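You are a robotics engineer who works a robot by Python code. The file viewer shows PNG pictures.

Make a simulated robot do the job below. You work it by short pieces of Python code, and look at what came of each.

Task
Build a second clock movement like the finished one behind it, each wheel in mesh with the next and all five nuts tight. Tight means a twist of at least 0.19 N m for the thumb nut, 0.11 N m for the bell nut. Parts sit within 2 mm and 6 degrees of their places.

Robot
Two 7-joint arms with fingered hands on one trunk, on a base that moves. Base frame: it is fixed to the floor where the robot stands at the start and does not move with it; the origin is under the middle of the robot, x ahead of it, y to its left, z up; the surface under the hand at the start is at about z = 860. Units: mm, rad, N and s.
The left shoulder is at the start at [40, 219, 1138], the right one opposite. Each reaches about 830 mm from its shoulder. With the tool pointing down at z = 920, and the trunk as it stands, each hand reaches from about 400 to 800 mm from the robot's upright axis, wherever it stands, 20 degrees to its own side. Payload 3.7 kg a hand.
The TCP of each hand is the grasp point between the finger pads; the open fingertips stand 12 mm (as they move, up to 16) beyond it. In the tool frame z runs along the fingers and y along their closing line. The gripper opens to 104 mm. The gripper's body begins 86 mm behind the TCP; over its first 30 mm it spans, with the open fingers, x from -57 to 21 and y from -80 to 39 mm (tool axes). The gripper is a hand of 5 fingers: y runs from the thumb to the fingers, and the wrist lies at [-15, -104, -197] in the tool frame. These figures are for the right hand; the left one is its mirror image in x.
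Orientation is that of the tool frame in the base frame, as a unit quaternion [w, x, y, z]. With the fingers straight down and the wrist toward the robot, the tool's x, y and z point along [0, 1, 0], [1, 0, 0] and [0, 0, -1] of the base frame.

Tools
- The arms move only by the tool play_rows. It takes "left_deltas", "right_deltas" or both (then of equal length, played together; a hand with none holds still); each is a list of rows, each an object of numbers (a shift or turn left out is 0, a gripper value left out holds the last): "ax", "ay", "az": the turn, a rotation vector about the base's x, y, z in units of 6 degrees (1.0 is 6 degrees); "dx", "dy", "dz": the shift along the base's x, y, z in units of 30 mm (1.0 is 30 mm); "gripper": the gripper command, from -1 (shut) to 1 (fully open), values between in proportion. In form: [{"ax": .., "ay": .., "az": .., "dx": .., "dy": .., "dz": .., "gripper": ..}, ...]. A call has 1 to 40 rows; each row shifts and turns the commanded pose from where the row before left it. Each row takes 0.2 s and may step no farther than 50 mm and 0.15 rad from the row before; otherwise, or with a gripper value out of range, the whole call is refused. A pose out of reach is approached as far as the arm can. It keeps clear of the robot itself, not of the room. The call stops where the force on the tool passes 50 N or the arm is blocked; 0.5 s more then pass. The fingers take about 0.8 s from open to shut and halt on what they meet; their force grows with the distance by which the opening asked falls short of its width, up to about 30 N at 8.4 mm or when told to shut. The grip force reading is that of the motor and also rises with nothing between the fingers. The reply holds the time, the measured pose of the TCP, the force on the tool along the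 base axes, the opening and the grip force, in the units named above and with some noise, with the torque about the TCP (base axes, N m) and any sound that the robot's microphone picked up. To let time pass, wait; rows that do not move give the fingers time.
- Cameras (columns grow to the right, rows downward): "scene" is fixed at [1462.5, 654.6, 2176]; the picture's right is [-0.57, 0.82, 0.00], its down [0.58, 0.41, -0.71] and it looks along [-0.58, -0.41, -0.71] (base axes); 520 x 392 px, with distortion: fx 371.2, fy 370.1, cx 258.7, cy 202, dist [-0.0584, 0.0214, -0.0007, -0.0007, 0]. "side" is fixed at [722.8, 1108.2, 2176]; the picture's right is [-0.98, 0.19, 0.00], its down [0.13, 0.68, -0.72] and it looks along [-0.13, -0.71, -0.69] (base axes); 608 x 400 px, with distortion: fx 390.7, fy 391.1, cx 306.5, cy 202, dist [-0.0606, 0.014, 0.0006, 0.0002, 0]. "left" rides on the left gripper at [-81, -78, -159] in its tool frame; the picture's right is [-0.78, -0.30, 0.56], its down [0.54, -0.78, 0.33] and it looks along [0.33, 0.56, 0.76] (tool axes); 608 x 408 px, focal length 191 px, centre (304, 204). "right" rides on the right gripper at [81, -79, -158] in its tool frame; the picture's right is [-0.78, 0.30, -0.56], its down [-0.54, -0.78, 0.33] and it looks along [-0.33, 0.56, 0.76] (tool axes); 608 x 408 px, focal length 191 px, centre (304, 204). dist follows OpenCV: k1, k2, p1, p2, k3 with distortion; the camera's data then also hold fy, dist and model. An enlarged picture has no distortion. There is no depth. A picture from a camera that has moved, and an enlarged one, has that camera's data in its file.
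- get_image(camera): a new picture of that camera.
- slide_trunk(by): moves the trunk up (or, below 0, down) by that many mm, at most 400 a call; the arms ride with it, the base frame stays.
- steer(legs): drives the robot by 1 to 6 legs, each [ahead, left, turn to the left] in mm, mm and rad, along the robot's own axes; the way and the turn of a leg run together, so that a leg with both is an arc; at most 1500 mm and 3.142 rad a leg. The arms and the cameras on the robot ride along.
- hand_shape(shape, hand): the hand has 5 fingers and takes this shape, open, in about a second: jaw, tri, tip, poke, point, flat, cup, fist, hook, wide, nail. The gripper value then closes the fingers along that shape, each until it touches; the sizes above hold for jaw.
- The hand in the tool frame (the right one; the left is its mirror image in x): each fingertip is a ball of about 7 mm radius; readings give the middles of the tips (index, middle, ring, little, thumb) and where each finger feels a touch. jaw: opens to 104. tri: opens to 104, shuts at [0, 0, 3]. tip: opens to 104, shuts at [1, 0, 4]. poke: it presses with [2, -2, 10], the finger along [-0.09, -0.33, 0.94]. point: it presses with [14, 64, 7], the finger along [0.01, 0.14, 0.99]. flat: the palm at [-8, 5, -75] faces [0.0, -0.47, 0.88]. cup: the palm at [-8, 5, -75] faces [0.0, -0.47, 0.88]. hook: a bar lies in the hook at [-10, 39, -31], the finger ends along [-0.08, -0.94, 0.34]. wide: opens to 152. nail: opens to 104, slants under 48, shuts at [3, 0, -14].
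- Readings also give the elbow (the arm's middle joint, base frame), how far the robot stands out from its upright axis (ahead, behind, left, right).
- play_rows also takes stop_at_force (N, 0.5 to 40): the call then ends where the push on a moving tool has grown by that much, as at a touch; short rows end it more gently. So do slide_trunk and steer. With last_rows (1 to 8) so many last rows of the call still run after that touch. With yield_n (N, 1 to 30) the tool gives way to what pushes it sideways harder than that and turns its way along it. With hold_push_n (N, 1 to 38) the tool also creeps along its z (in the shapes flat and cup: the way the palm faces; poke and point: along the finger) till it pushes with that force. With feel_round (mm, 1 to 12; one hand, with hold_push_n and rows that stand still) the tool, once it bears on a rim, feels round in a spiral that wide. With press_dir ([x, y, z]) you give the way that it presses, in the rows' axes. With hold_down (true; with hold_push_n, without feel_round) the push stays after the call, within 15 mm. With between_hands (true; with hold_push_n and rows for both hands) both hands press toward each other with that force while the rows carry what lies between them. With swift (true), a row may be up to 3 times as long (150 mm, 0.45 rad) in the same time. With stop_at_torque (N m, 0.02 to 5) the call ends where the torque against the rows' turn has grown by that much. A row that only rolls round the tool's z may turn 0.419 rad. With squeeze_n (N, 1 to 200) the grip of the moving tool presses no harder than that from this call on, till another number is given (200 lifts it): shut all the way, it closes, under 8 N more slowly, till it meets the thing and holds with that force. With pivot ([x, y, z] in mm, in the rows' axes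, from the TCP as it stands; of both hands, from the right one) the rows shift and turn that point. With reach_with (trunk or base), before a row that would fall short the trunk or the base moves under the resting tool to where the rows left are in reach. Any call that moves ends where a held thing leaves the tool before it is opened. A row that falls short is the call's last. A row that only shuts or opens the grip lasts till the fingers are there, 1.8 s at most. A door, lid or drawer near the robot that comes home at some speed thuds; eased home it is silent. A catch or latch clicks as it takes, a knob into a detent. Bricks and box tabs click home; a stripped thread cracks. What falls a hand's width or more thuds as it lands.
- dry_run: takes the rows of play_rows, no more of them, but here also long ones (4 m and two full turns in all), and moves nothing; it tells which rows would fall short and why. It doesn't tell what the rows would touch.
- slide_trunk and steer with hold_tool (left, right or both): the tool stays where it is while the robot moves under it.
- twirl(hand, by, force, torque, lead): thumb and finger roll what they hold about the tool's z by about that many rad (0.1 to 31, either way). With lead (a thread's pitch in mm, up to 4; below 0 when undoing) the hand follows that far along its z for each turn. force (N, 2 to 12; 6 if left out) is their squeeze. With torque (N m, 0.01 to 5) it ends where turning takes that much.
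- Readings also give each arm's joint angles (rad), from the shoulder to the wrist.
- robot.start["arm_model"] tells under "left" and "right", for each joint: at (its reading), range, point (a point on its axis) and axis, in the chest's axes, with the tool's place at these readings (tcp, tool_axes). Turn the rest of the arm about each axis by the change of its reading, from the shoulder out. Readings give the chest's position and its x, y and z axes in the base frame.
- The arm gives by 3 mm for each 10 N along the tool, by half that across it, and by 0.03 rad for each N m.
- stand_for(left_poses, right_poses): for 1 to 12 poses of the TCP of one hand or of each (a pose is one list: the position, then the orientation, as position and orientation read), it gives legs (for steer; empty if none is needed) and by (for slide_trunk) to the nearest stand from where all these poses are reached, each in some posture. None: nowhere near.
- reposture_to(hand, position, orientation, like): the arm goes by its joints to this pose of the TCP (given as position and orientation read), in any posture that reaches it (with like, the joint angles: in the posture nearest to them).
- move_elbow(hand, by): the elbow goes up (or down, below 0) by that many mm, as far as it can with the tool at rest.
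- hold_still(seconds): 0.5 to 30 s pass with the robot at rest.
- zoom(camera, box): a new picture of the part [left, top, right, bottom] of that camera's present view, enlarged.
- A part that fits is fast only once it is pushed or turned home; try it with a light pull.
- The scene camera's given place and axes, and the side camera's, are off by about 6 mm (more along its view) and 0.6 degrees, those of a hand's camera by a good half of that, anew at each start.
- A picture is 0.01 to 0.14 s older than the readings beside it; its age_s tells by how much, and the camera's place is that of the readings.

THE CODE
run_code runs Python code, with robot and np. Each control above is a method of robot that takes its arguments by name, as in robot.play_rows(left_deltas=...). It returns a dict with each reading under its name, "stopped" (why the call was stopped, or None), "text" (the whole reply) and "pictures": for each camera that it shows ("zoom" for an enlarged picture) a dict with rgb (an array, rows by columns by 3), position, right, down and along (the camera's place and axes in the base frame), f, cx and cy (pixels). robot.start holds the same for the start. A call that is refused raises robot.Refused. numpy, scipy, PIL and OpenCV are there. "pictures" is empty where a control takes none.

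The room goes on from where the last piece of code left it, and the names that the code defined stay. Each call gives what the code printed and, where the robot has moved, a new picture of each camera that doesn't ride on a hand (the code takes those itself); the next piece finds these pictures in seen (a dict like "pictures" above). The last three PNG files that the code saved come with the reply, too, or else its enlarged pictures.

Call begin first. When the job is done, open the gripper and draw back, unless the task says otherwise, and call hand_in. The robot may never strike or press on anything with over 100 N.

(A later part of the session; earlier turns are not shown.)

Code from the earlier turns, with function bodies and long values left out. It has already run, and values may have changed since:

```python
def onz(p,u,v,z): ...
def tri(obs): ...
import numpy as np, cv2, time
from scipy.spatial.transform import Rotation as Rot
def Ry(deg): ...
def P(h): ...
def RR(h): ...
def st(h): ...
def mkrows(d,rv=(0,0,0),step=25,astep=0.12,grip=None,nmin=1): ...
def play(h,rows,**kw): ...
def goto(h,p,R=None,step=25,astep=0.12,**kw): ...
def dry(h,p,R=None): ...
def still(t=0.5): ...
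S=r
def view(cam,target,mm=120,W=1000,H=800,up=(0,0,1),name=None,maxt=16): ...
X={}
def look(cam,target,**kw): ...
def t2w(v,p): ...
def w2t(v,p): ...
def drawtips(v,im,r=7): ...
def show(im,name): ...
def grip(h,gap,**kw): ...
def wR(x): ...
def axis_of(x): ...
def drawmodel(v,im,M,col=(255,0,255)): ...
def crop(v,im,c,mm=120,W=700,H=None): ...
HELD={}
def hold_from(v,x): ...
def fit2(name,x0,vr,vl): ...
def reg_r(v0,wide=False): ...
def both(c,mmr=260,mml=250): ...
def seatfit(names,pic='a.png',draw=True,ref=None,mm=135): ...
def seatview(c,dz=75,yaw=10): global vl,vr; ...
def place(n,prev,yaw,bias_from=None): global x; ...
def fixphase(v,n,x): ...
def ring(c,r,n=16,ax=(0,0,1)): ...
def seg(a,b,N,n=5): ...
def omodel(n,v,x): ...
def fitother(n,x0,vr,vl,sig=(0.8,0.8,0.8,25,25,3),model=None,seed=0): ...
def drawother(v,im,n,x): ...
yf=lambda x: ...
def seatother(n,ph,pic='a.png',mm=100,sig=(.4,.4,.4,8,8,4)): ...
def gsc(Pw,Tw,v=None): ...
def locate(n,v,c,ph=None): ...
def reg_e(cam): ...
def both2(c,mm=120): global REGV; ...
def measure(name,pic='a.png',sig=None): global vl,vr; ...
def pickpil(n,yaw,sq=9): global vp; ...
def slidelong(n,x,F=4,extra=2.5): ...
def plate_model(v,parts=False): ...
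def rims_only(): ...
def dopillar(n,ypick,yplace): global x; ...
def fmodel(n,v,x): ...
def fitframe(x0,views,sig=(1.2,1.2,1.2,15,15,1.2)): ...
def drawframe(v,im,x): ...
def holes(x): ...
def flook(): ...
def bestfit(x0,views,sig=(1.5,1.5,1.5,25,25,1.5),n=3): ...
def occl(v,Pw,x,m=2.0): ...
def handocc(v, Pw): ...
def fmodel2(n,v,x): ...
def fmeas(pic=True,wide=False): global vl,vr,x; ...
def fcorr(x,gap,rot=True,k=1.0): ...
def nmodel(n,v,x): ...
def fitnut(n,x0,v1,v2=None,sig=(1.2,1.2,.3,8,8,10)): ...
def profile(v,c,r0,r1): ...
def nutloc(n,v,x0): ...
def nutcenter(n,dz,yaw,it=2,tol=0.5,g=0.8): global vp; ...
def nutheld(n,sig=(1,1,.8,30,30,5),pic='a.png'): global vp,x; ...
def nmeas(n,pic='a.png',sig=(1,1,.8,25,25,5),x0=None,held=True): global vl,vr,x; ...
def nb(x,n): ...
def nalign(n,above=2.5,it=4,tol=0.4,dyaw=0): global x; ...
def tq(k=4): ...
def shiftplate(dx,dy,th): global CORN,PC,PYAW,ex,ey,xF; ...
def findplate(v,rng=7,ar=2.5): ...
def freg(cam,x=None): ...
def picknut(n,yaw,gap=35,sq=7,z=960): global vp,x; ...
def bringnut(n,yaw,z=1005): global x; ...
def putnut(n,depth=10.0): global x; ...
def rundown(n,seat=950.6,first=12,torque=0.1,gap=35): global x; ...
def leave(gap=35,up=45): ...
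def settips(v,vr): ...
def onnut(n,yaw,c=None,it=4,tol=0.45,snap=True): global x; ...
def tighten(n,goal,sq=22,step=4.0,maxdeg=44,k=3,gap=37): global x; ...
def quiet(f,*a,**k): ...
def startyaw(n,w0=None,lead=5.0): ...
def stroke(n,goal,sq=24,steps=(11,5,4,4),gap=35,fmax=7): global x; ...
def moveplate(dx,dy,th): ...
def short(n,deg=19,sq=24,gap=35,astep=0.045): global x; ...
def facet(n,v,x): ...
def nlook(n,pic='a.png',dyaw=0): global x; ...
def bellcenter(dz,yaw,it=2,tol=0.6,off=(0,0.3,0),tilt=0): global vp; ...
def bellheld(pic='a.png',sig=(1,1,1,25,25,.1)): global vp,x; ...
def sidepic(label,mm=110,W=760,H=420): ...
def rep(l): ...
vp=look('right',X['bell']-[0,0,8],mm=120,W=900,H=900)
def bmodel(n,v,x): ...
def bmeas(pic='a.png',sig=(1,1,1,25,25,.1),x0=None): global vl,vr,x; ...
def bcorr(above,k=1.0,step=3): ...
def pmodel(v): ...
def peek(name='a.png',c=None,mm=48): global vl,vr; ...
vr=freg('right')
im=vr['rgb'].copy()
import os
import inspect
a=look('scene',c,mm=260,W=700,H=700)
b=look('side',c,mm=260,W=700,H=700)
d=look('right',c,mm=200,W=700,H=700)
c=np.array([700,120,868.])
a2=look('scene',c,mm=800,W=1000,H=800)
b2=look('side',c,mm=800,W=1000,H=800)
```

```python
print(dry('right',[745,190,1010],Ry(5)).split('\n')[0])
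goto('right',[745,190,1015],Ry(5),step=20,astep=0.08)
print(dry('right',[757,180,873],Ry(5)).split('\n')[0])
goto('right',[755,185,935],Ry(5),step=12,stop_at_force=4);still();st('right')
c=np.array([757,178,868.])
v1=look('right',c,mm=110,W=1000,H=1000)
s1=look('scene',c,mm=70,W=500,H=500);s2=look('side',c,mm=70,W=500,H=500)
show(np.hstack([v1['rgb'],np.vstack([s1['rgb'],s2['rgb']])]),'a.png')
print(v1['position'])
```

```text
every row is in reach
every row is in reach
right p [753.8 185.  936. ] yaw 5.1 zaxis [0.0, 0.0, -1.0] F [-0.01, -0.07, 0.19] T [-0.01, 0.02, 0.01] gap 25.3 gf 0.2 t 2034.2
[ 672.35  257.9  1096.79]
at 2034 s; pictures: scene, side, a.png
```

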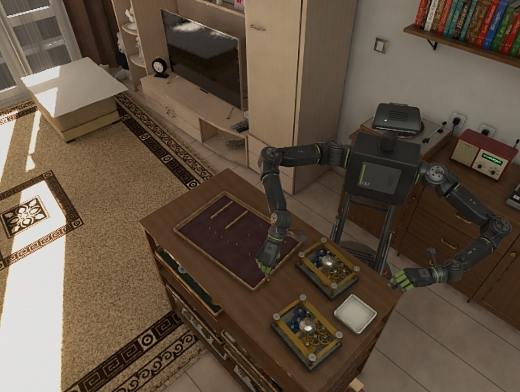

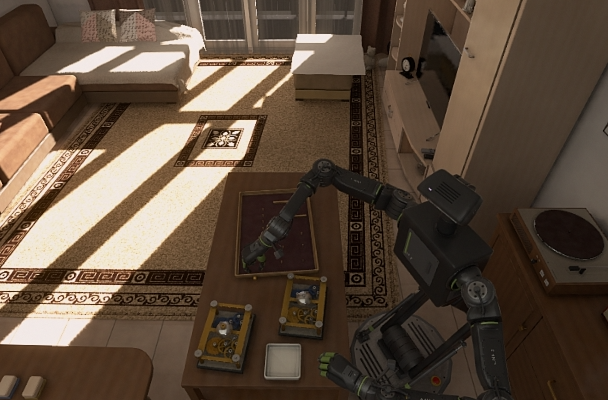

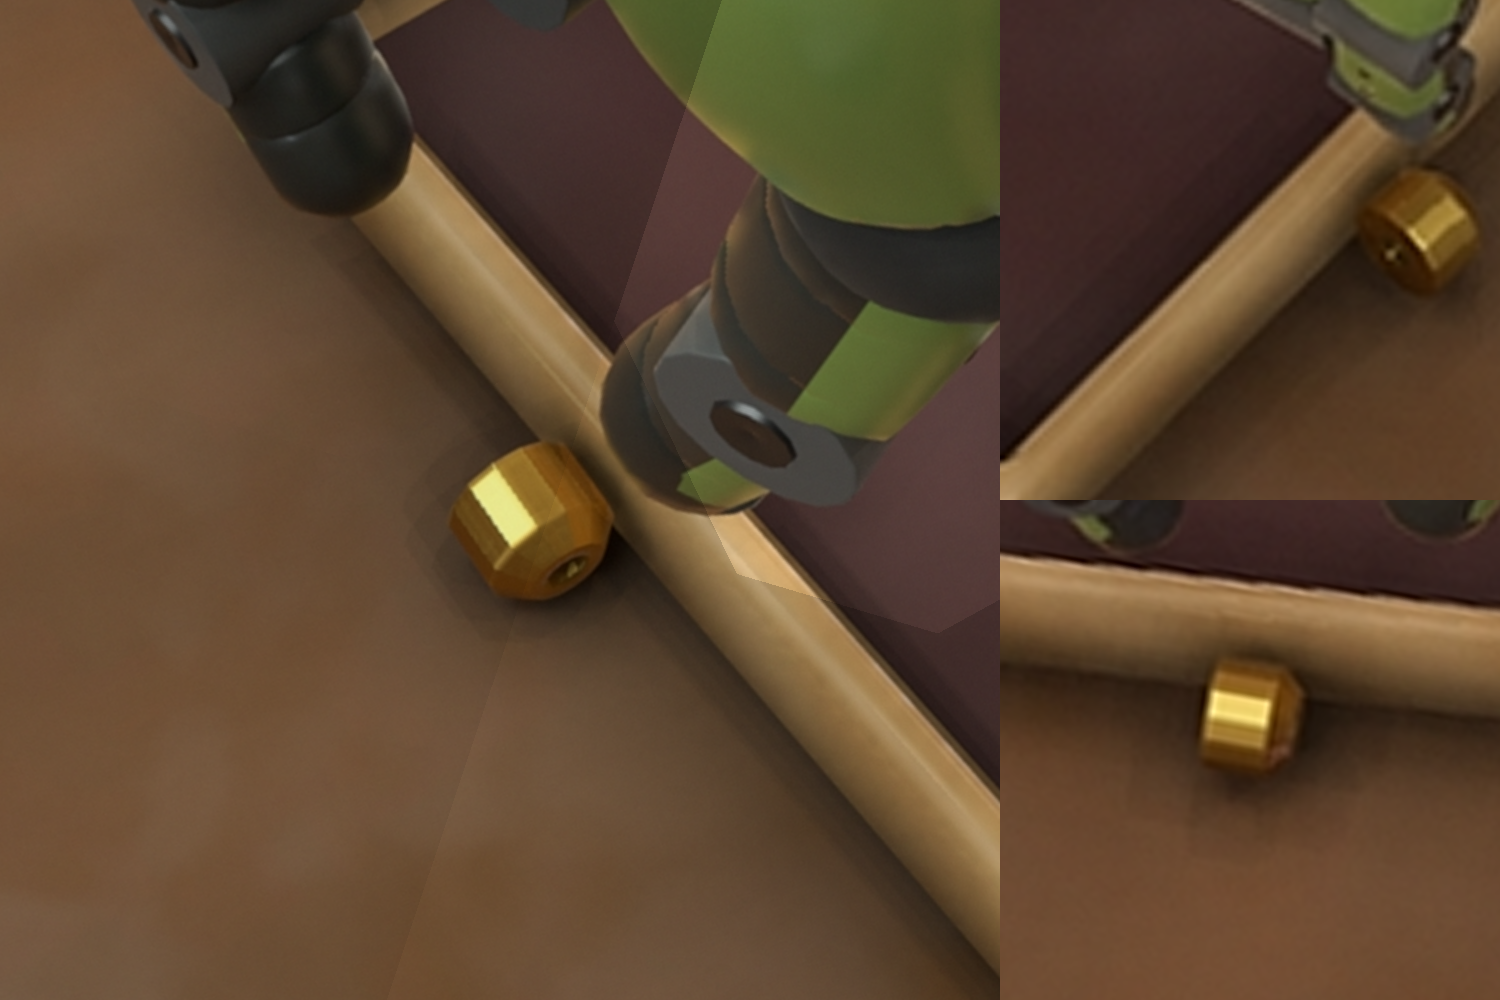

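```python
src='''
GS=dict(a=7.85,nb=8.5,rc=4.6,L=12.0,rh=2.55,rb=2.6)
def gmodel(n,v,x):
    """convex faceted bell nut in any orientation; x[:3] is the middle of its flat top"""
    R=wR(x);c=(v['position']-x[:3])@R;k=1/np.cos(np.pi/14);t=np.arange(14)*np.pi/7+np.pi/14;U=np.stack([np.cos(t),np.sin(t),0*t],1);Z=np.array([0,0,1.])
    A=GS['a']*k*U;B=A-GS['nb']*Z;C=GS['rc']*k*U-GS['L']*Z;tm=t+np.pi/14;N=np.stack([np.cos(tm),np.sin(tm),0*tm],1)
    Nc=N*(GS['L']-GS['nb'])-Z*(GS['a']-GS['rc']);fs=((c-A)*N).sum(1)>0;fc=((c-B)*Nc).sum(1)>0;ft=c[2]>0;fb=c[2]<-GS['L'];Pp=[];T=[]
    def add(p,q,m):
        for s in (np.arange(m)+.5)/m*.8+.1: Pp.append(p+s*(q-p));T.append((q-p)/np.linalg.norm(q-p))
    for i in range(14):
        j=(i+1)%14
        if ft or fs[i]: add(A[i],A[j],2 if ft and fs[i] else 3)
        if fs[i] or fc[i]: add(B[i],B[j],2 if fs[i] and fc[i] else 3)
        if fb or fc[i]: add(C[i],C[j],1 if fb and fc[i] else 2)
        if fs[i] or fs[i-1]: add(A[i],B[i],2 if fs[i] and fs[i-1] else 7)
        if fc[i]!=fc[i-1]: add(B[i],C[i],4)
    for f,r,z in((ft,GS['rh'],0),(fb,GS['rb'],-GS['L'])):
        if f:
            m=int(6+16*abs(c[2])/np.linalg.norm(c))
            for q in np.arange(m)*2*np.pi/m: Pp.append(np.array([r*np.cos(q),r*np.sin(q),z]));T.append(np.array([-np.sin(q),np.cos(q),0]))
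    Pw=x[:3]+np.array(Pp)@R.T;Tw=np.array(T)@R.T;Nw=np.cross(Tw,Pw-v['position']);Nw/=np.linalg.norm(Nw,axis=1)[:,None];M=[Pw,Nw,Tw]
    if 'tipsW' in v:
        d=Pw-v['position'];L=np.linalg.norm(d,axis=1);d=d/L[:,None];o=np.zeros(len(d),bool)
        for cc,r in v['tipsW']:
            cc=cc-v['position'];s=d@cc;o|=(s<L+2)&(np.linalg.norm(cc-s[:,None]*d,axis=1)<r)
        M=[m[~o] for m in M]
    return M
def xof(top,R):
    a=R[:,2];w=np.cross([0,0,1],a);s=np.linalg.norm(w);rv=w/(s+1e-12)*np.arctan2(s,a[2]);T=Rot.from_rotvec(rv).as_matrix().T@R
    return np.r_[top,rv[:2]*1000,np.degrees(np.arctan2(T[1,0],T[0,0]))]
def x_from(v): return xof(t2w(v,HELD['c']),v['Rt']@HELD['R'])
def lying(mid,az):
    """nut on a flat, its top facing azimuth az (deg), mid = centre of its length"""
    a=np.array([np.cos(np.radians(az)),np.sin(np.radians(az)),0]);e=np.array([0,0,-1.]);return xof(np.array(mid)+6*a,np.array([e,np.cross(a,e),a]).T)
def gmid(x,s=6): return x[:3]-s*axis_of(x)
def gaz(x): a=axis_of(x);return np.degrees(np.arctan2(a[1],a[0]))
def gfit(x0,v1,v2=None,sig=(1.2,1.2,.3,60,10,3),seed=0): return fitother('bellnut',x0,v1,v2,sig=sig,model=gmodel,seed=seed)
def gdraw(v,x,tips=False):
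    im=v['rgb'].copy();drawmodel(v,im,gmodel('b',v,x),(255,0,0))
    if tips: drawtips(v,im)
    return im
'''
open('lib34.py','w').write(src);exec(src)
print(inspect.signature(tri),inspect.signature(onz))
for z in(866,868,870): print(z,onz(v1,530,521,z),onz(s1,420,230,z),onz(s2,252,216,z))
print('wall base',[onz(v1,u,w,860) for u,w in((362,225),(500,395),(700,630),(1000,978))])
print('wall inner top',[onz(v1,u,w,885) for u,w in((415,135),(612,358),(800,565),(1000,790))])
x0=lying(onz(v1,530,521,868),5)
xN,q=gfit(x0,v1,sig=(1.5,1.5,.3,90,10,3));print(xN,q,gmid(xN),gaz(xN))
show(crop(v1,gdraw(v1,xN),gmid(xN),30,800),'a.png')
```

```text
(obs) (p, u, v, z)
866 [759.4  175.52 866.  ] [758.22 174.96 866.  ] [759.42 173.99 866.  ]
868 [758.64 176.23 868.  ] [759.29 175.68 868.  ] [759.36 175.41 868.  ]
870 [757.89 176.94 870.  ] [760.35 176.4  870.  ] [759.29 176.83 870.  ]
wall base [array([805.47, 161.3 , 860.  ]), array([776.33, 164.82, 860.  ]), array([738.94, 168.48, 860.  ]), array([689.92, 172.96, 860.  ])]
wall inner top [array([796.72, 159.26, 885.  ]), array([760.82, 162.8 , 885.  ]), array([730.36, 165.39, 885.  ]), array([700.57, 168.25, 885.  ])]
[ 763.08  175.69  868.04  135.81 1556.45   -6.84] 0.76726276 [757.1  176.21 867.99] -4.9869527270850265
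at 2034 s; pictures: a.png
```

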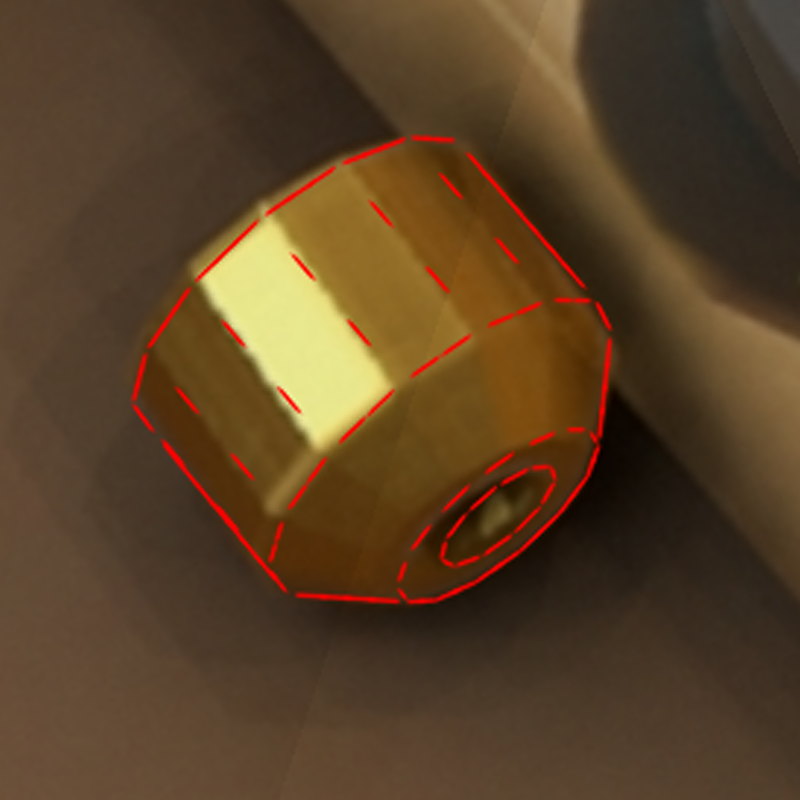

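```python
src='''
def RT(yaw,roll): return Ry(yaw)@Rot.from_euler('y',-roll,degrees=True).as_matrix()
TIPC=np.array([0.4,0.0,3.6])
def glook(x0,sig=(1.2,1.2,.05,60,10,6),mm=80,pic='a.png',keepz=True):
    global vp,xN
    vp=look('right',gmid(x0),mm=mm,W=900,H=900);settips(vp,vp);xN,q=gfit(x0,vp,sig=sig)
    print('  nut mid',gmid(xN),'axis',np.round(axis_of(xN),3).tolist(),'az %.1f'%gaz(xN),'ph %.1f'%xN[5],'sc %.2f'%q,'mid in tool',w2t(vp,gmid(xN)),'F',S.get('right_mean force'),'gap',S['right_finger_gap'],S.get('right_touch'))
    if pic: show(gdraw(vp,xN,True),pic)
    return xN
def gmove(p,R,step=3,f=2.5,k=1.0):
    """bring the middle of the two tips to p, by the hand camera's pose"""
    d=(np.array(p)-R@TIPC)-vp['pt'];rv=Rot.from_matrix(R@vp['Rt'].T).as_rotvec()
    if np.linalg.norm(rv)<0.009: rv=np.zeros(3)
    print('  move',d,rv*1000);r=play('right',mkrows(d*k,rv,step,0.05,nmin=2),stop_at_force=f);still();return r
'''
open('lib35.py','w').write(src);exec(src)
Rp=RT(-5,10);vp=v1;grip('right',22)
print(dry('right',gmid(xN)+[0,2,5],Rp).split('\n')[0])
gmove(gmid(xN)+[0,7,34],Rp,step=6);glook(xN);st('right')
```

```text
every row is in reach
  move [  2.9   -1.34 -30.66] [-175.57    0.46 -175.31]
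  nut mid [759.04 175.41 867.94] axis [0.992, -0.126, 0.018] az -7.2 ph -9.6 sc 0.83 mid in tool [-0.94  1.36 39.45] F [-0.33, -0.13, -0.12] gap 23.3 None
right p [756.9 184.2 906. ] yaw -5.0 zaxis [-0.013, -0.177, -0.984] F [-0.33, -0.13, -0.12] T [0.02, 0.02, 0.04] gap 23.3 gf 0.2 t 2037.2
at 2037 s; pictures: scene, side, a.png
```

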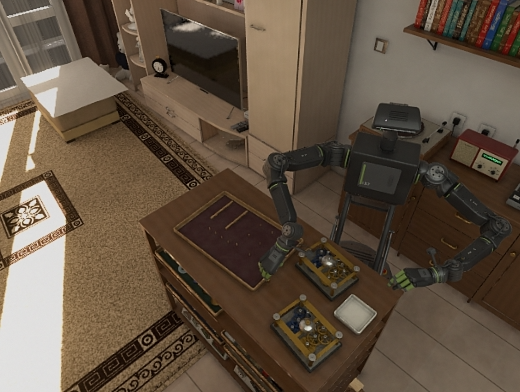

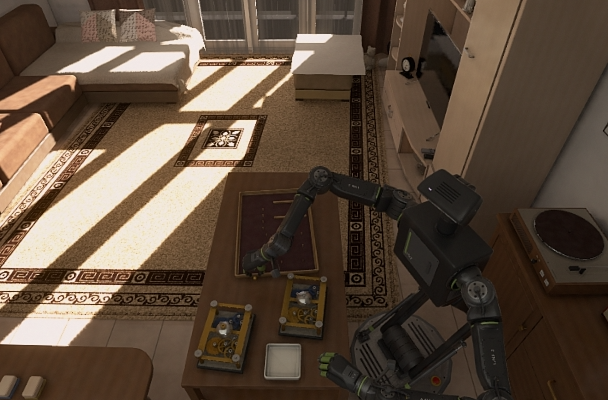

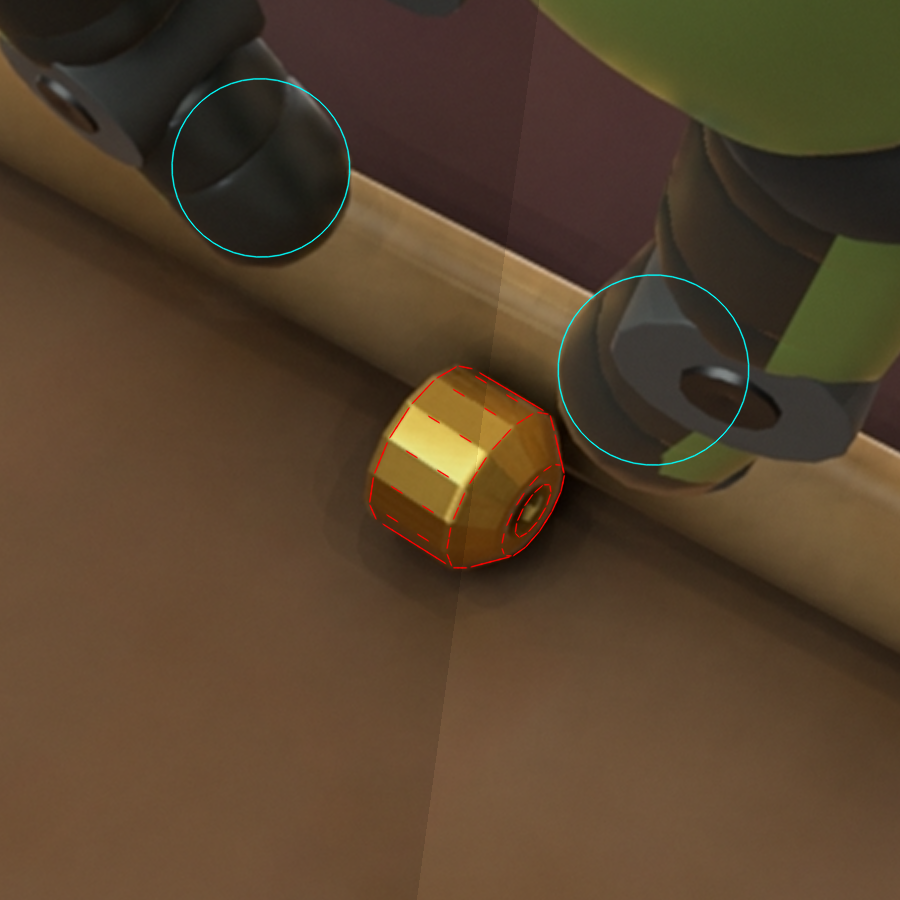

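```python
Rp=RT(-6,10)
gmove(gmid(xN)+[0.3,3.6,11],Rp,step=3);glook(xN,pic='b.png')
gmove(gmid(xN)+[0.2,1.9,2.4],Rp,step=1);glook(xN);st('right')
```

```text
move [  1.09  -4.2  -24.04] [  4.3    1.74 -19.98]
  nut mid [758.03 174.75 867.93] axis [0.991, -0.134, 0.021] az -7.7 ph -10.0 sc 0.84 mid in tool [-1.12 -0.79 14.67] F [0.18, -0.29, -0.05] gap 23.3 None
  move [-1.05 -1.4  -8.23] [-0.18 -5.71  7.79]
  nut mid [756.1  175.43 870.13] axis [0.984, -0.178, -0.018] az -10.3 ph -12.2 sc 0.87 mid in tool [ 0.32 -0.92  2.73] F [0.17, 0.09, -0.03] gap 23.3 None
right p [757.4 177.7 871.9] yaw -5.9 zaxis [-0.013, -0.176, -0.984] F [0.17, 0.09, -0.03] T [0.0, 0.0, 0.0] gap 23.3 gf 0.1 t 2042.6
at 2043 s; pictures: scene, side, b.png, a.png
```

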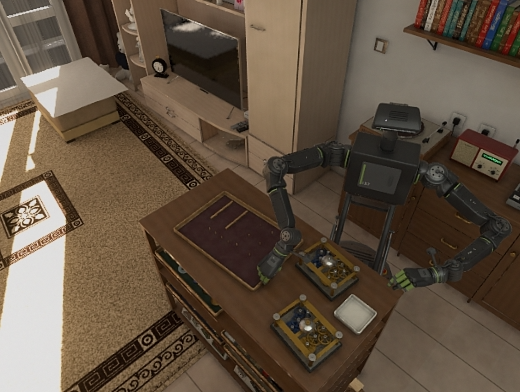

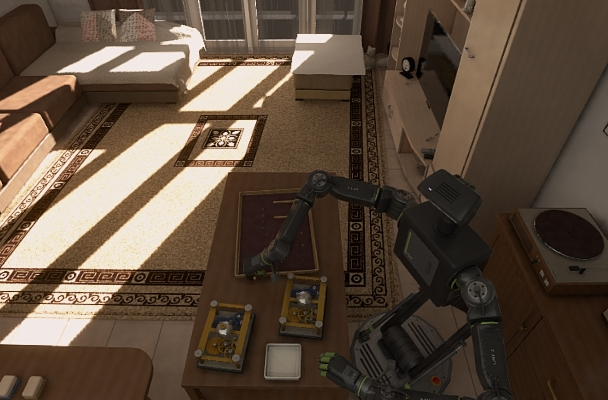

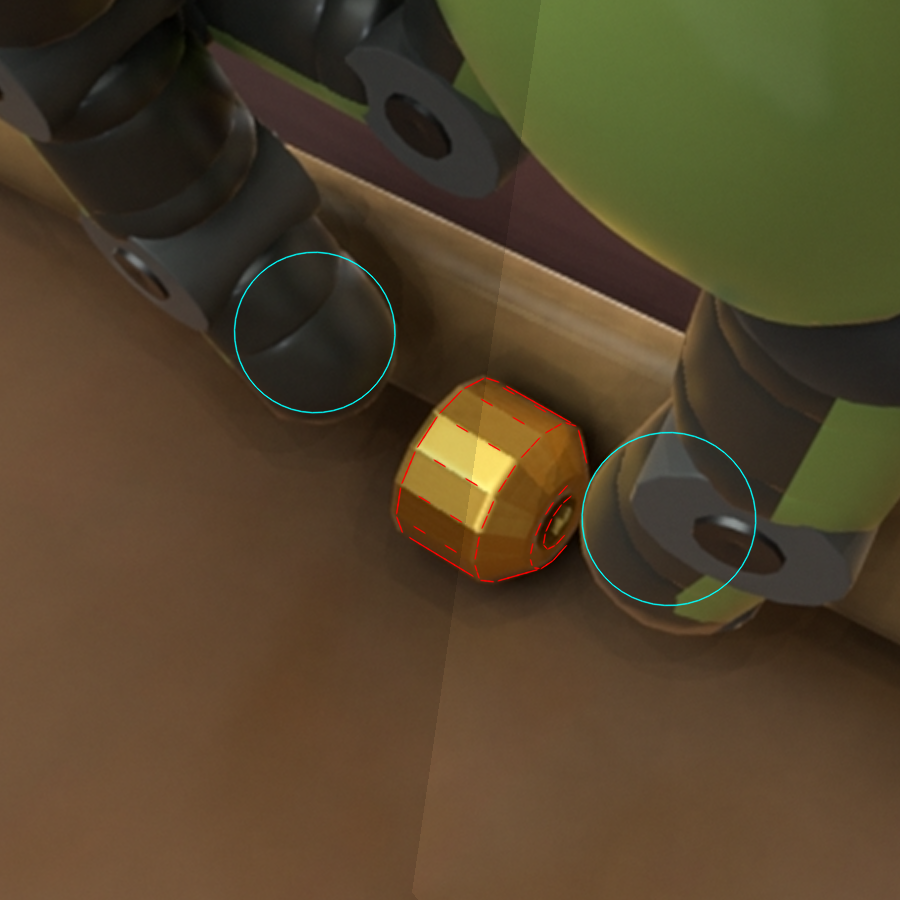

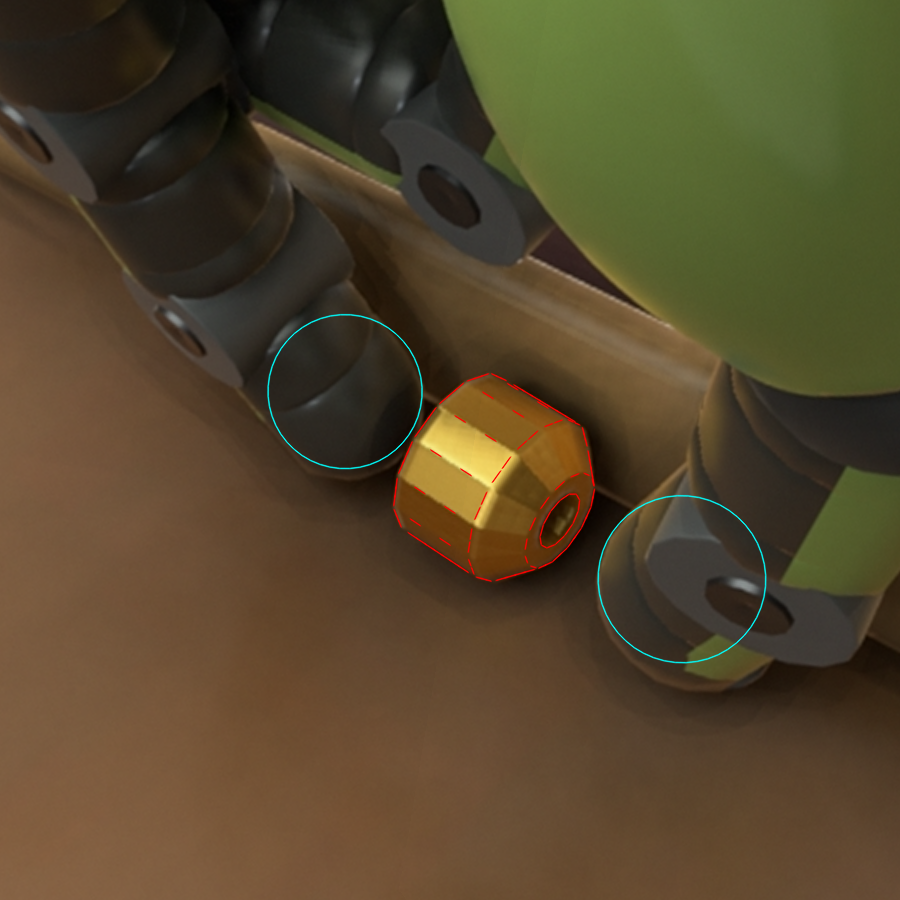

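```python
hold_from(vp,xN);HELD['c']=HELD['c']+[-1.0,1.0,2.0]
grip('right',0,squeeze_n=6);still(0.8);st('right');print(S.get('right_touch'),S['right_fingertips'])
play('right',mkrows([0,2,4],step=1.0)+mkrows([0,3,6],step=1.5),stop_at_force=4);still()
v=look('right',P('right'),mm=20,W=40,H=40);glook(x_from(v),sig=(1,1,1,60,60,6));hold_from(vp,xN);st('right')
```

```text
right p [757.5 177.7 871.9] yaw -5.9 zaxis [-0.013, -0.176, -0.984] F [0.45, 0.02, 0.15] T [-0.01, -0.02, 0.04] gap 9.9 gf 6.1 t 2044.9
[[2.7, 5.5, 2.8], None, None, None, [1.7, -6.6, 1.3]] [[0.2, 9.5, 3.5], [-8.0, -3.1, -58.2], [-25.5, -5.9, -64.5], [-35.8, -6.0, -69.8], [-0.2, -12.1, 3.0]]
  nut mid [756.08 183.82 881.35] axis [0.998, -0.062, -0.027] az -3.6 ph -6.7 sc 0.82 mid in tool [ 1.75 -2.85  1.22] F [0.27, 0.06, -0.44] gap 9.9 [[1.9, 4.8, 3.2], None, None, None, [2.5, -6.5, 1.1]]
right p [757.5 183.4 883.4] yaw -5.9 zaxis [-0.013, -0.176, -0.984] F [0.27, 0.06, -0.44] T [-0.01, -0.01, 0.01] gap 9.9 gf 6.0 t 2047.7
at 2048 s; pictures: scene, side, a.png
```

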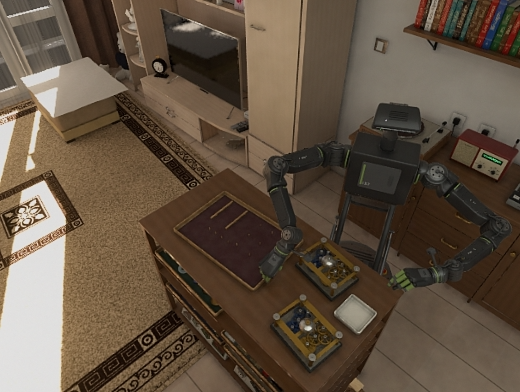

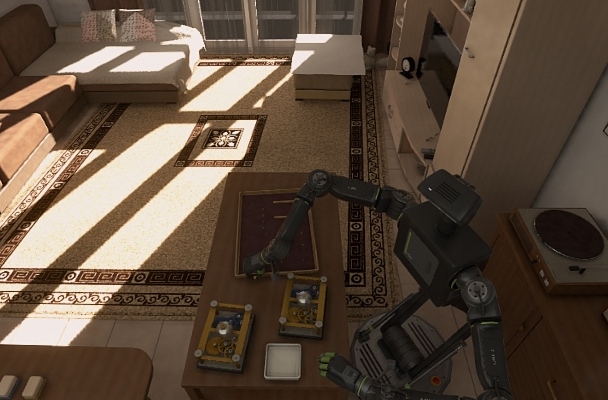

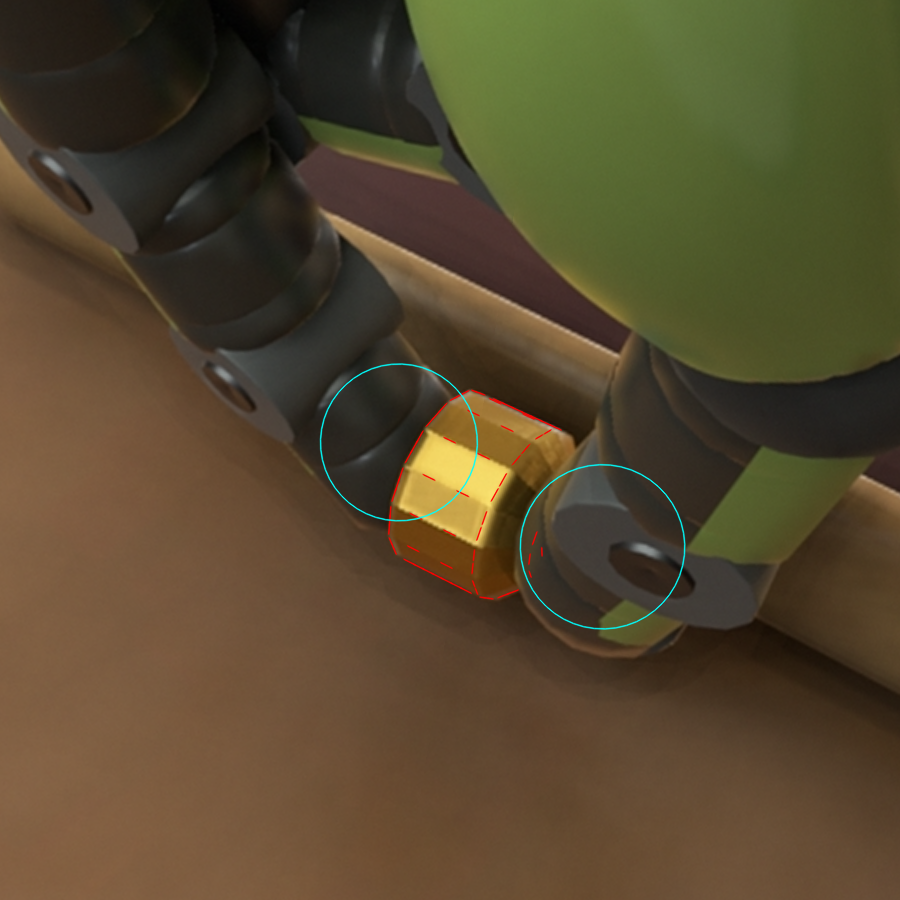

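```python
HELD['c']=HELD['c']+[-1.5,1.5,2.9]
play('right',mkrows([0,0,32],step=4),stop_at_force=4);still();st('right')
def dryseq(poses,h='right'):
    p=P(h);R=RR(h);rows=[];ends=[]
    for q,Q in poses:
        rows+=mkrows(np.array(q)-p,Rot.from_matrix(Q@R.T).as_rotvec(),120,0.5);p=np.array(q,float);R=Q;ends.append(len(rows))
    return robot.dry_run(**{h+'_deltas':rows})['text'].split('\n')[0][:150],ends
for c in ([765,10],[660,0],[585,85],[775,60]):
    for y1,y3 in((-80,10),(-70,30),(-90,0),(-90,-20)):
        q=np.r_[c,878];u=q+[0,0,35]
        print(c,y1,y3,dryseq([(u,Ry(y1)),(q,Ry(y1)),(u,RT(y1+90,-33)),(q,RT(y1+90,-33)),(u,RT(y3,47)),(q,RT(y3,47))]))
```

```text
right p [758.5 180.9 915.2] yaw -5.9 zaxis [-0.013, -0.176, -0.984] F [0.36, 0.34, -0.27] T [-0.03, 0.01, -0.02] gap 9.9 gf 5.9 t 2050.2
[765, 10] -80 10 ('right hand would fall short: row 8, 9, 10 (row 8: joint 7 at its end (1 is at the shoulder); short by 4.0 mm and 0.192 rad; another posture of the arm', [3, 4, 8, 9, 12, 13])
[765, 10] -70 30 ('right hand would fall short: row 8, 9, 10, 11 (row 8: joint 7 at its end (1 is at the shoulder); short by 8.0 mm and 0.367 rad; another posture of the', [3, 4, 8, 9, 12, 13])
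[765, 10] -90 0 ('right hand would fall short: row 8, 9 (row 8: joint 7 at its end (1 is at the shoulder); short by 1.0 mm and 0.052 rad; another posture of the arm rea', [3, 4, 8, 9, 12, 13])
[765, 10] -90 -20 ('right hand would fall short: row 8, 9 (row 8: joint 7 at its end (1 is at the shoulder); short by 1.0 mm and 0.052 rad; another posture of the arm rea', [3, 4, 8, 9, 12, 13])
[660, 0] -80 10 ('right hand would fall short: row 8, 9, 10 (row 8: joint 7 at its end (1 is at the shoulder); short by 3.0 mm and 0.14 rad; another posture of the arm ', [3, 4, 8, 9, 12, 13])
[660, 0] -70 30 ('right hand would fall short: row 8, 9, 10, 11 (row 8: joint 7 at its end (1 is at the shoulder); short by 6.0 mm and 0.279 rad; another posture of the', [3, 4, 8, 9, 12, 13])
[660, 0] -90 0 ('right hand would fall short: row 9 (row 9: joint 3, 7 at its end (1 is at the shoulder); short by 19.0 mm and 0.0 rad; another posture of the arm reac', [3, 4, 8, 9, 12, 13])
[660, 0] -90 -20 ('right hand would fall short: row 9 (row 9: joint 3, 7 at its end (1 is at the shoulder); short by 19.0 mm and 0.0 rad; another posture of the arm reac', [3, 4, 8, 9, 12, 13])
[585, 85] -80 10 ('every row is in reach', [3, 4, 8, 9, 12, 13])
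[585, 85] -70 30 ('right hand would fall short: row 8, 9, 10 (row 8: joint 7 at its end (1 is at the shoulder); short by 1.0 mm and 0.052 rad; another posture of the arm', [3, 4, 8, 9, 12, 13])
[585, 85] -90 0 ('every row is in reach', [3, 4, 8, 9, 12, 13])
[585, 85] -90 -20 ('every row is in reach', [3, 4, 8, 9, 12, 13])
[775, 60] -80 10 ('right hand would fall short: row 8, 9, 10 (row 8: joint 7 at its end (1 is at the shoulder); short by 2.0 mm and 0.122 rad; another posture of the arm', [3, 4, 8, 9, 12, 13])
[775, 60] -70 30 ('right hand would fall short: row 8, 9, 10, 11 (row 8: joint 7 at its end (1 is at the shoulder); short by 6.0 mm and 0.262 rad; another posture of the', [3, 4, 8, 9, 12, 13])
[775, 60] -90 0 ('every row is in reach', [3, 4, 8, 9, 12, 13])
[775, 60] -90 -20 ('every row is in reach', [3, 4, 8, 9, 12, 13])
at 2050 s; pictures: scene, side
```

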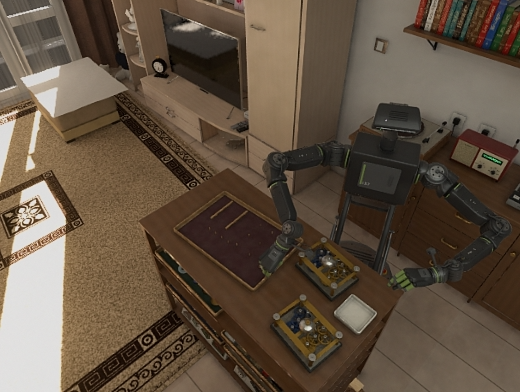

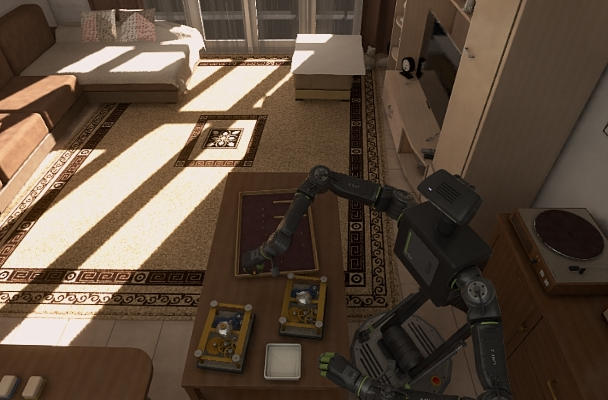

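```python
for c in ([755,45],[750,0]):
    for y1,y3 in((-100,-25),(-110,-25),(-120,-10),(-105,0)):
        q=np.r_[c,878];u=q+[0,0,35]
        print(c,y1,y3,dryseq([(u,Ry(y1)),(q,Ry(y1)),(u,RT(y1+90,-35)),(q,RT(y1+90,-35)),(u,RT(y3,50)),(q,RT(y3,50))]))
v=look('right',[750,50,866],mm=330,W=1000,H=900);show(v['rgb'],'a.png')
s2=look('side',[750,50,866],mm=330,W=1000,H=900);show(s2['rgb'],'b.png')
```

```text
[755, 45] -100 -25 ('every row is in reach', [4, 5, 9, 10, 14, 15])
[755, 45] -110 -25 ('every row is in reach', [4, 5, 9, 10, 13, 14])
[755, 45] -120 -10 ('right hand would fall short: row 5 (row 5: joint 4 at its end (1 is at the shoulder); short by 24.0 mm and 0.0 rad; another posture of the arm reaches', [4, 5, 9, 10, 14, 15])
[755, 45] -105 0 ('every row is in reach', [4, 5, 9, 10, 14, 15])
[750, 0] -100 -25 ('every row is in reach', [4, 5, 9, 10, 14, 15])
[750, 0] -110 -25 ('every row is in reach', [4, 5, 9, 10, 13, 14])
[750, 0] -120 -10 ('every row is in reach', [4, 5, 9, 10, 14, 15])
[750, 0] -105 0 ('every row is in reach', [4, 5, 9, 10, 14, 15])
at 2050 s; pictures: scene, side, a.png, b.png
```

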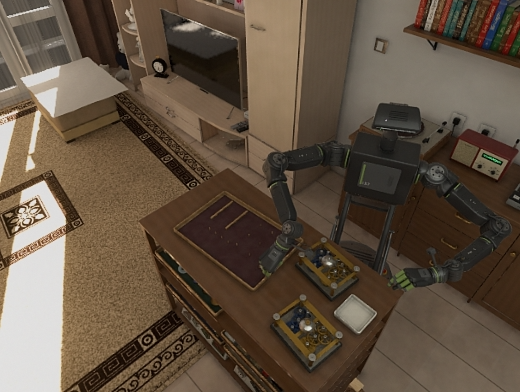

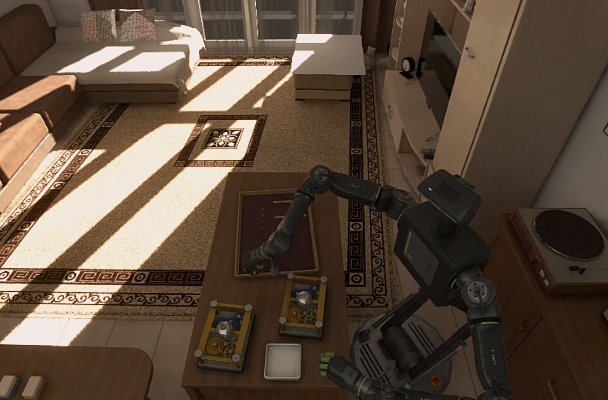

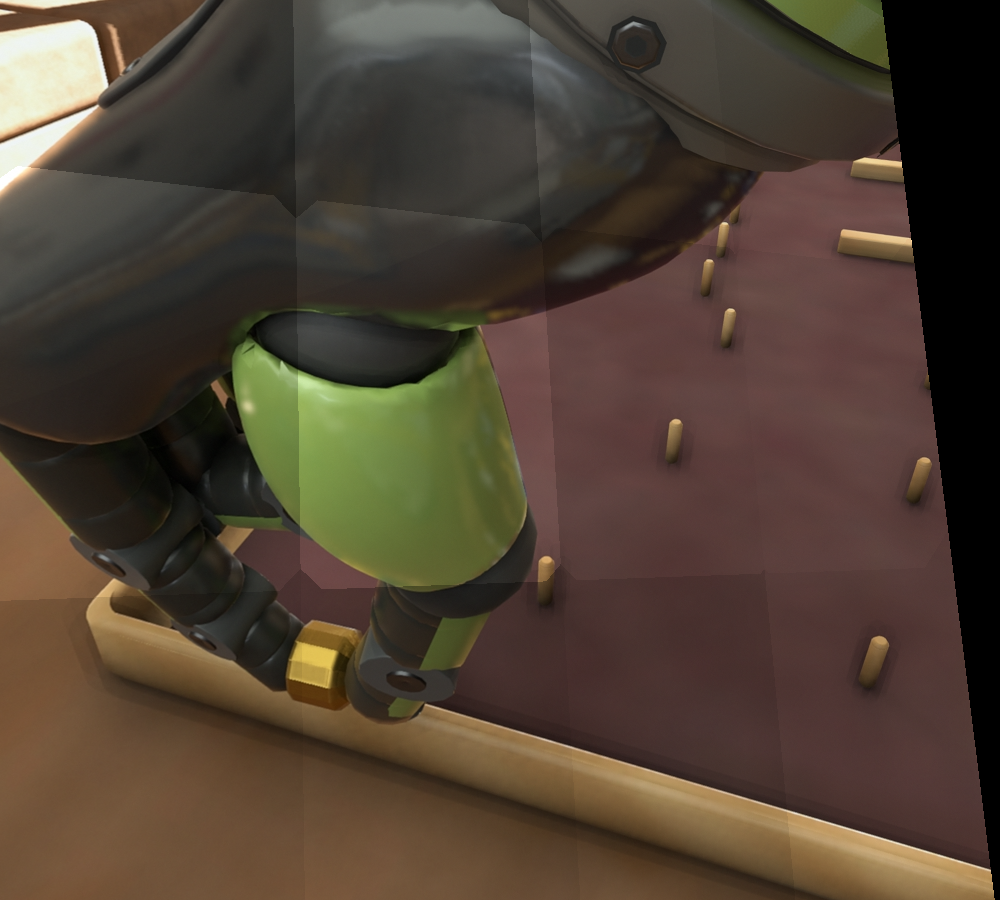

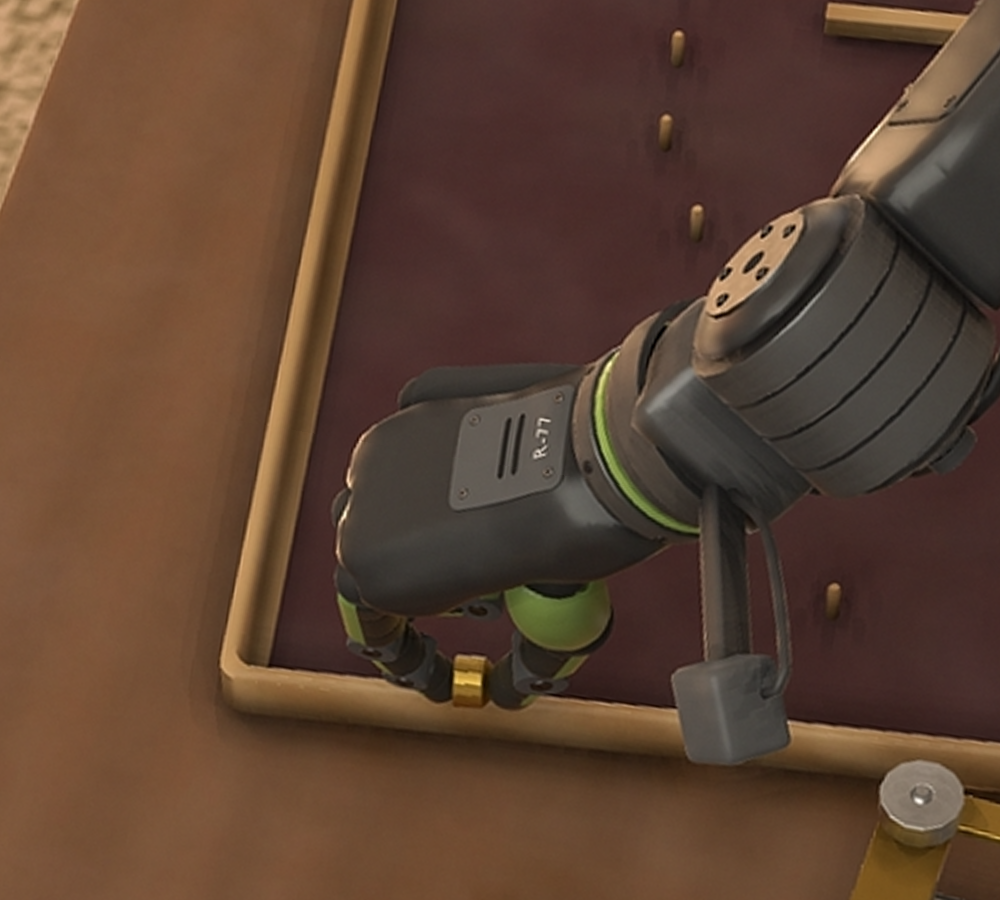

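```python
goto('right',[757,90,915],RT(-20,3),step=12,astep=0.06)
goto('right',[755,30,910],Ry(-105),step=12,astep=0.07);still();st('right');print(S['right_elbow'],S['right_joint angles'])
goto('right',[755,30,882],Ry(-105),step=3,stop_at_force=2);still()
v=look('right',P('right'),mm=20,W=40,H=40);glook(x_from(v),sig=(.7,.7,.7,40,40,6));st('right')
```

```text
right p [754.6  30.  910.8] yaw -104.8 zaxis [0.0, -0.0, -1.0] F [0.02, 0.13, -0.15] T [-0.02, 0.03, 0.01] gap 7.6 gf 6.1 t 2057.8
[486.2, 52.7, 1158.9] [1.679, 0.553, -2.044, 0.707, -1.721, 1.749, -0.969]
  nut mid [753.64  29.7  879.75] axis [-0.222, -0.974, -0.051] az -102.8 ph -95.7 sc 0.88 mid in tool [ 1.46 -1.88  2.54] F [0.09, -0.47, -0.33] gap 9.3 [[1.6, 4.7, 3.3], None, None, None, [2.0, -7.1, 1.2]]
right p [754.9  28.9 882. ] yaw -104.8 zaxis [-0.0, -0.002, -1.0] F [0.09, -0.47, -0.33] T [-0.03, -0.02, 0.0] gap 9.3 gf 6.3 t 2060.8
at 2061 s; pictures: scene, side, a.png
```

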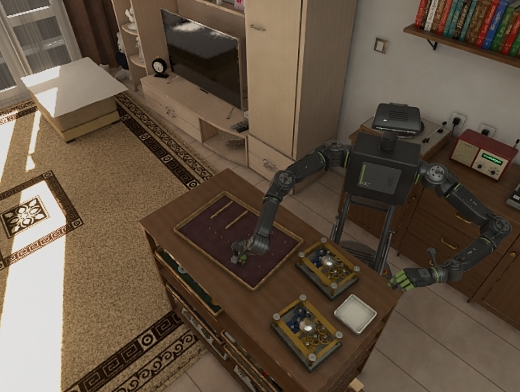

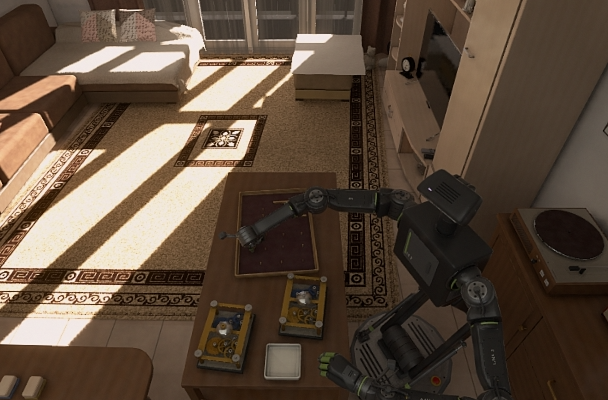

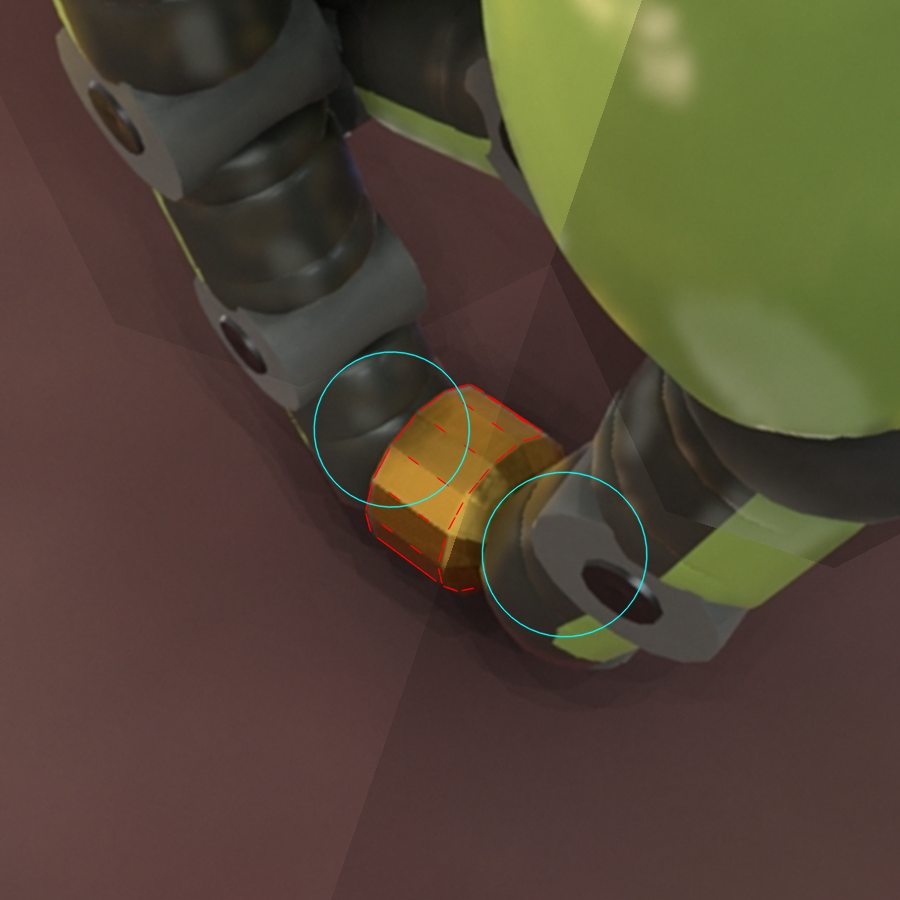

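```python
play('right',mkrows([0,0,-7],step=0.4),stop_at_force=1.5);still();st('right');print(S.get('right_touch'))
v=look('right',P('right'),mm=20,W=40,H=40);x0=x_from(v)
grip('right',14,squeeze_n=3);grip('right',24);still(1.5)
x0=lying(np.r_[gmid(x0)[:2],873.2],gaz(x0));glook(x0,sig=(2,2,.05,60,10,8));st('right')
```

```text
STOPPED: stopped in row 17 (right hand): the force on the tool changed by as much as was asked; the commanded pose now lies on the row's line, as far along as the tool got
  >> stopped in row 17 (right hand): the force on the tool changed by as much as was asked; the commanded pose now lies on the row's line, as far along as the tool got
right p [754.1  28.9 877.4] yaw -104.8 zaxis [-0.0, -0.002, -1.0] F [-0.04, 0.49, 0.94] T [0.0, -0.01, 0.03] gap 10.2 gf 6.1 t 2065.2
[[1.6, 6.5, 2.7], None, None, None, [2.8, -6.8, 0.8]]
  nut mid [757.49  28.78 873.44] axis [-0.207, -0.978, -0.037] az -102.0 ph -110.1 sc 0.82 mid in tool [ 3.54 -1.65  3.9 ] F [-0.15, -0.4, 1.13] gap 26.0 [[2.8, 20.0, 12.2], None, None, None, None]
right p [753.8  29.3 877.5] yaw -104.8 zaxis [-0.0, -0.002, -1.0] F [-0.15, -0.4, 1.13] T [-0.05, 0.0, 0.0] gap 26.0 gf 0.0 t 2068.5
at 2068 s; pictures: scene, side, a.png
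```

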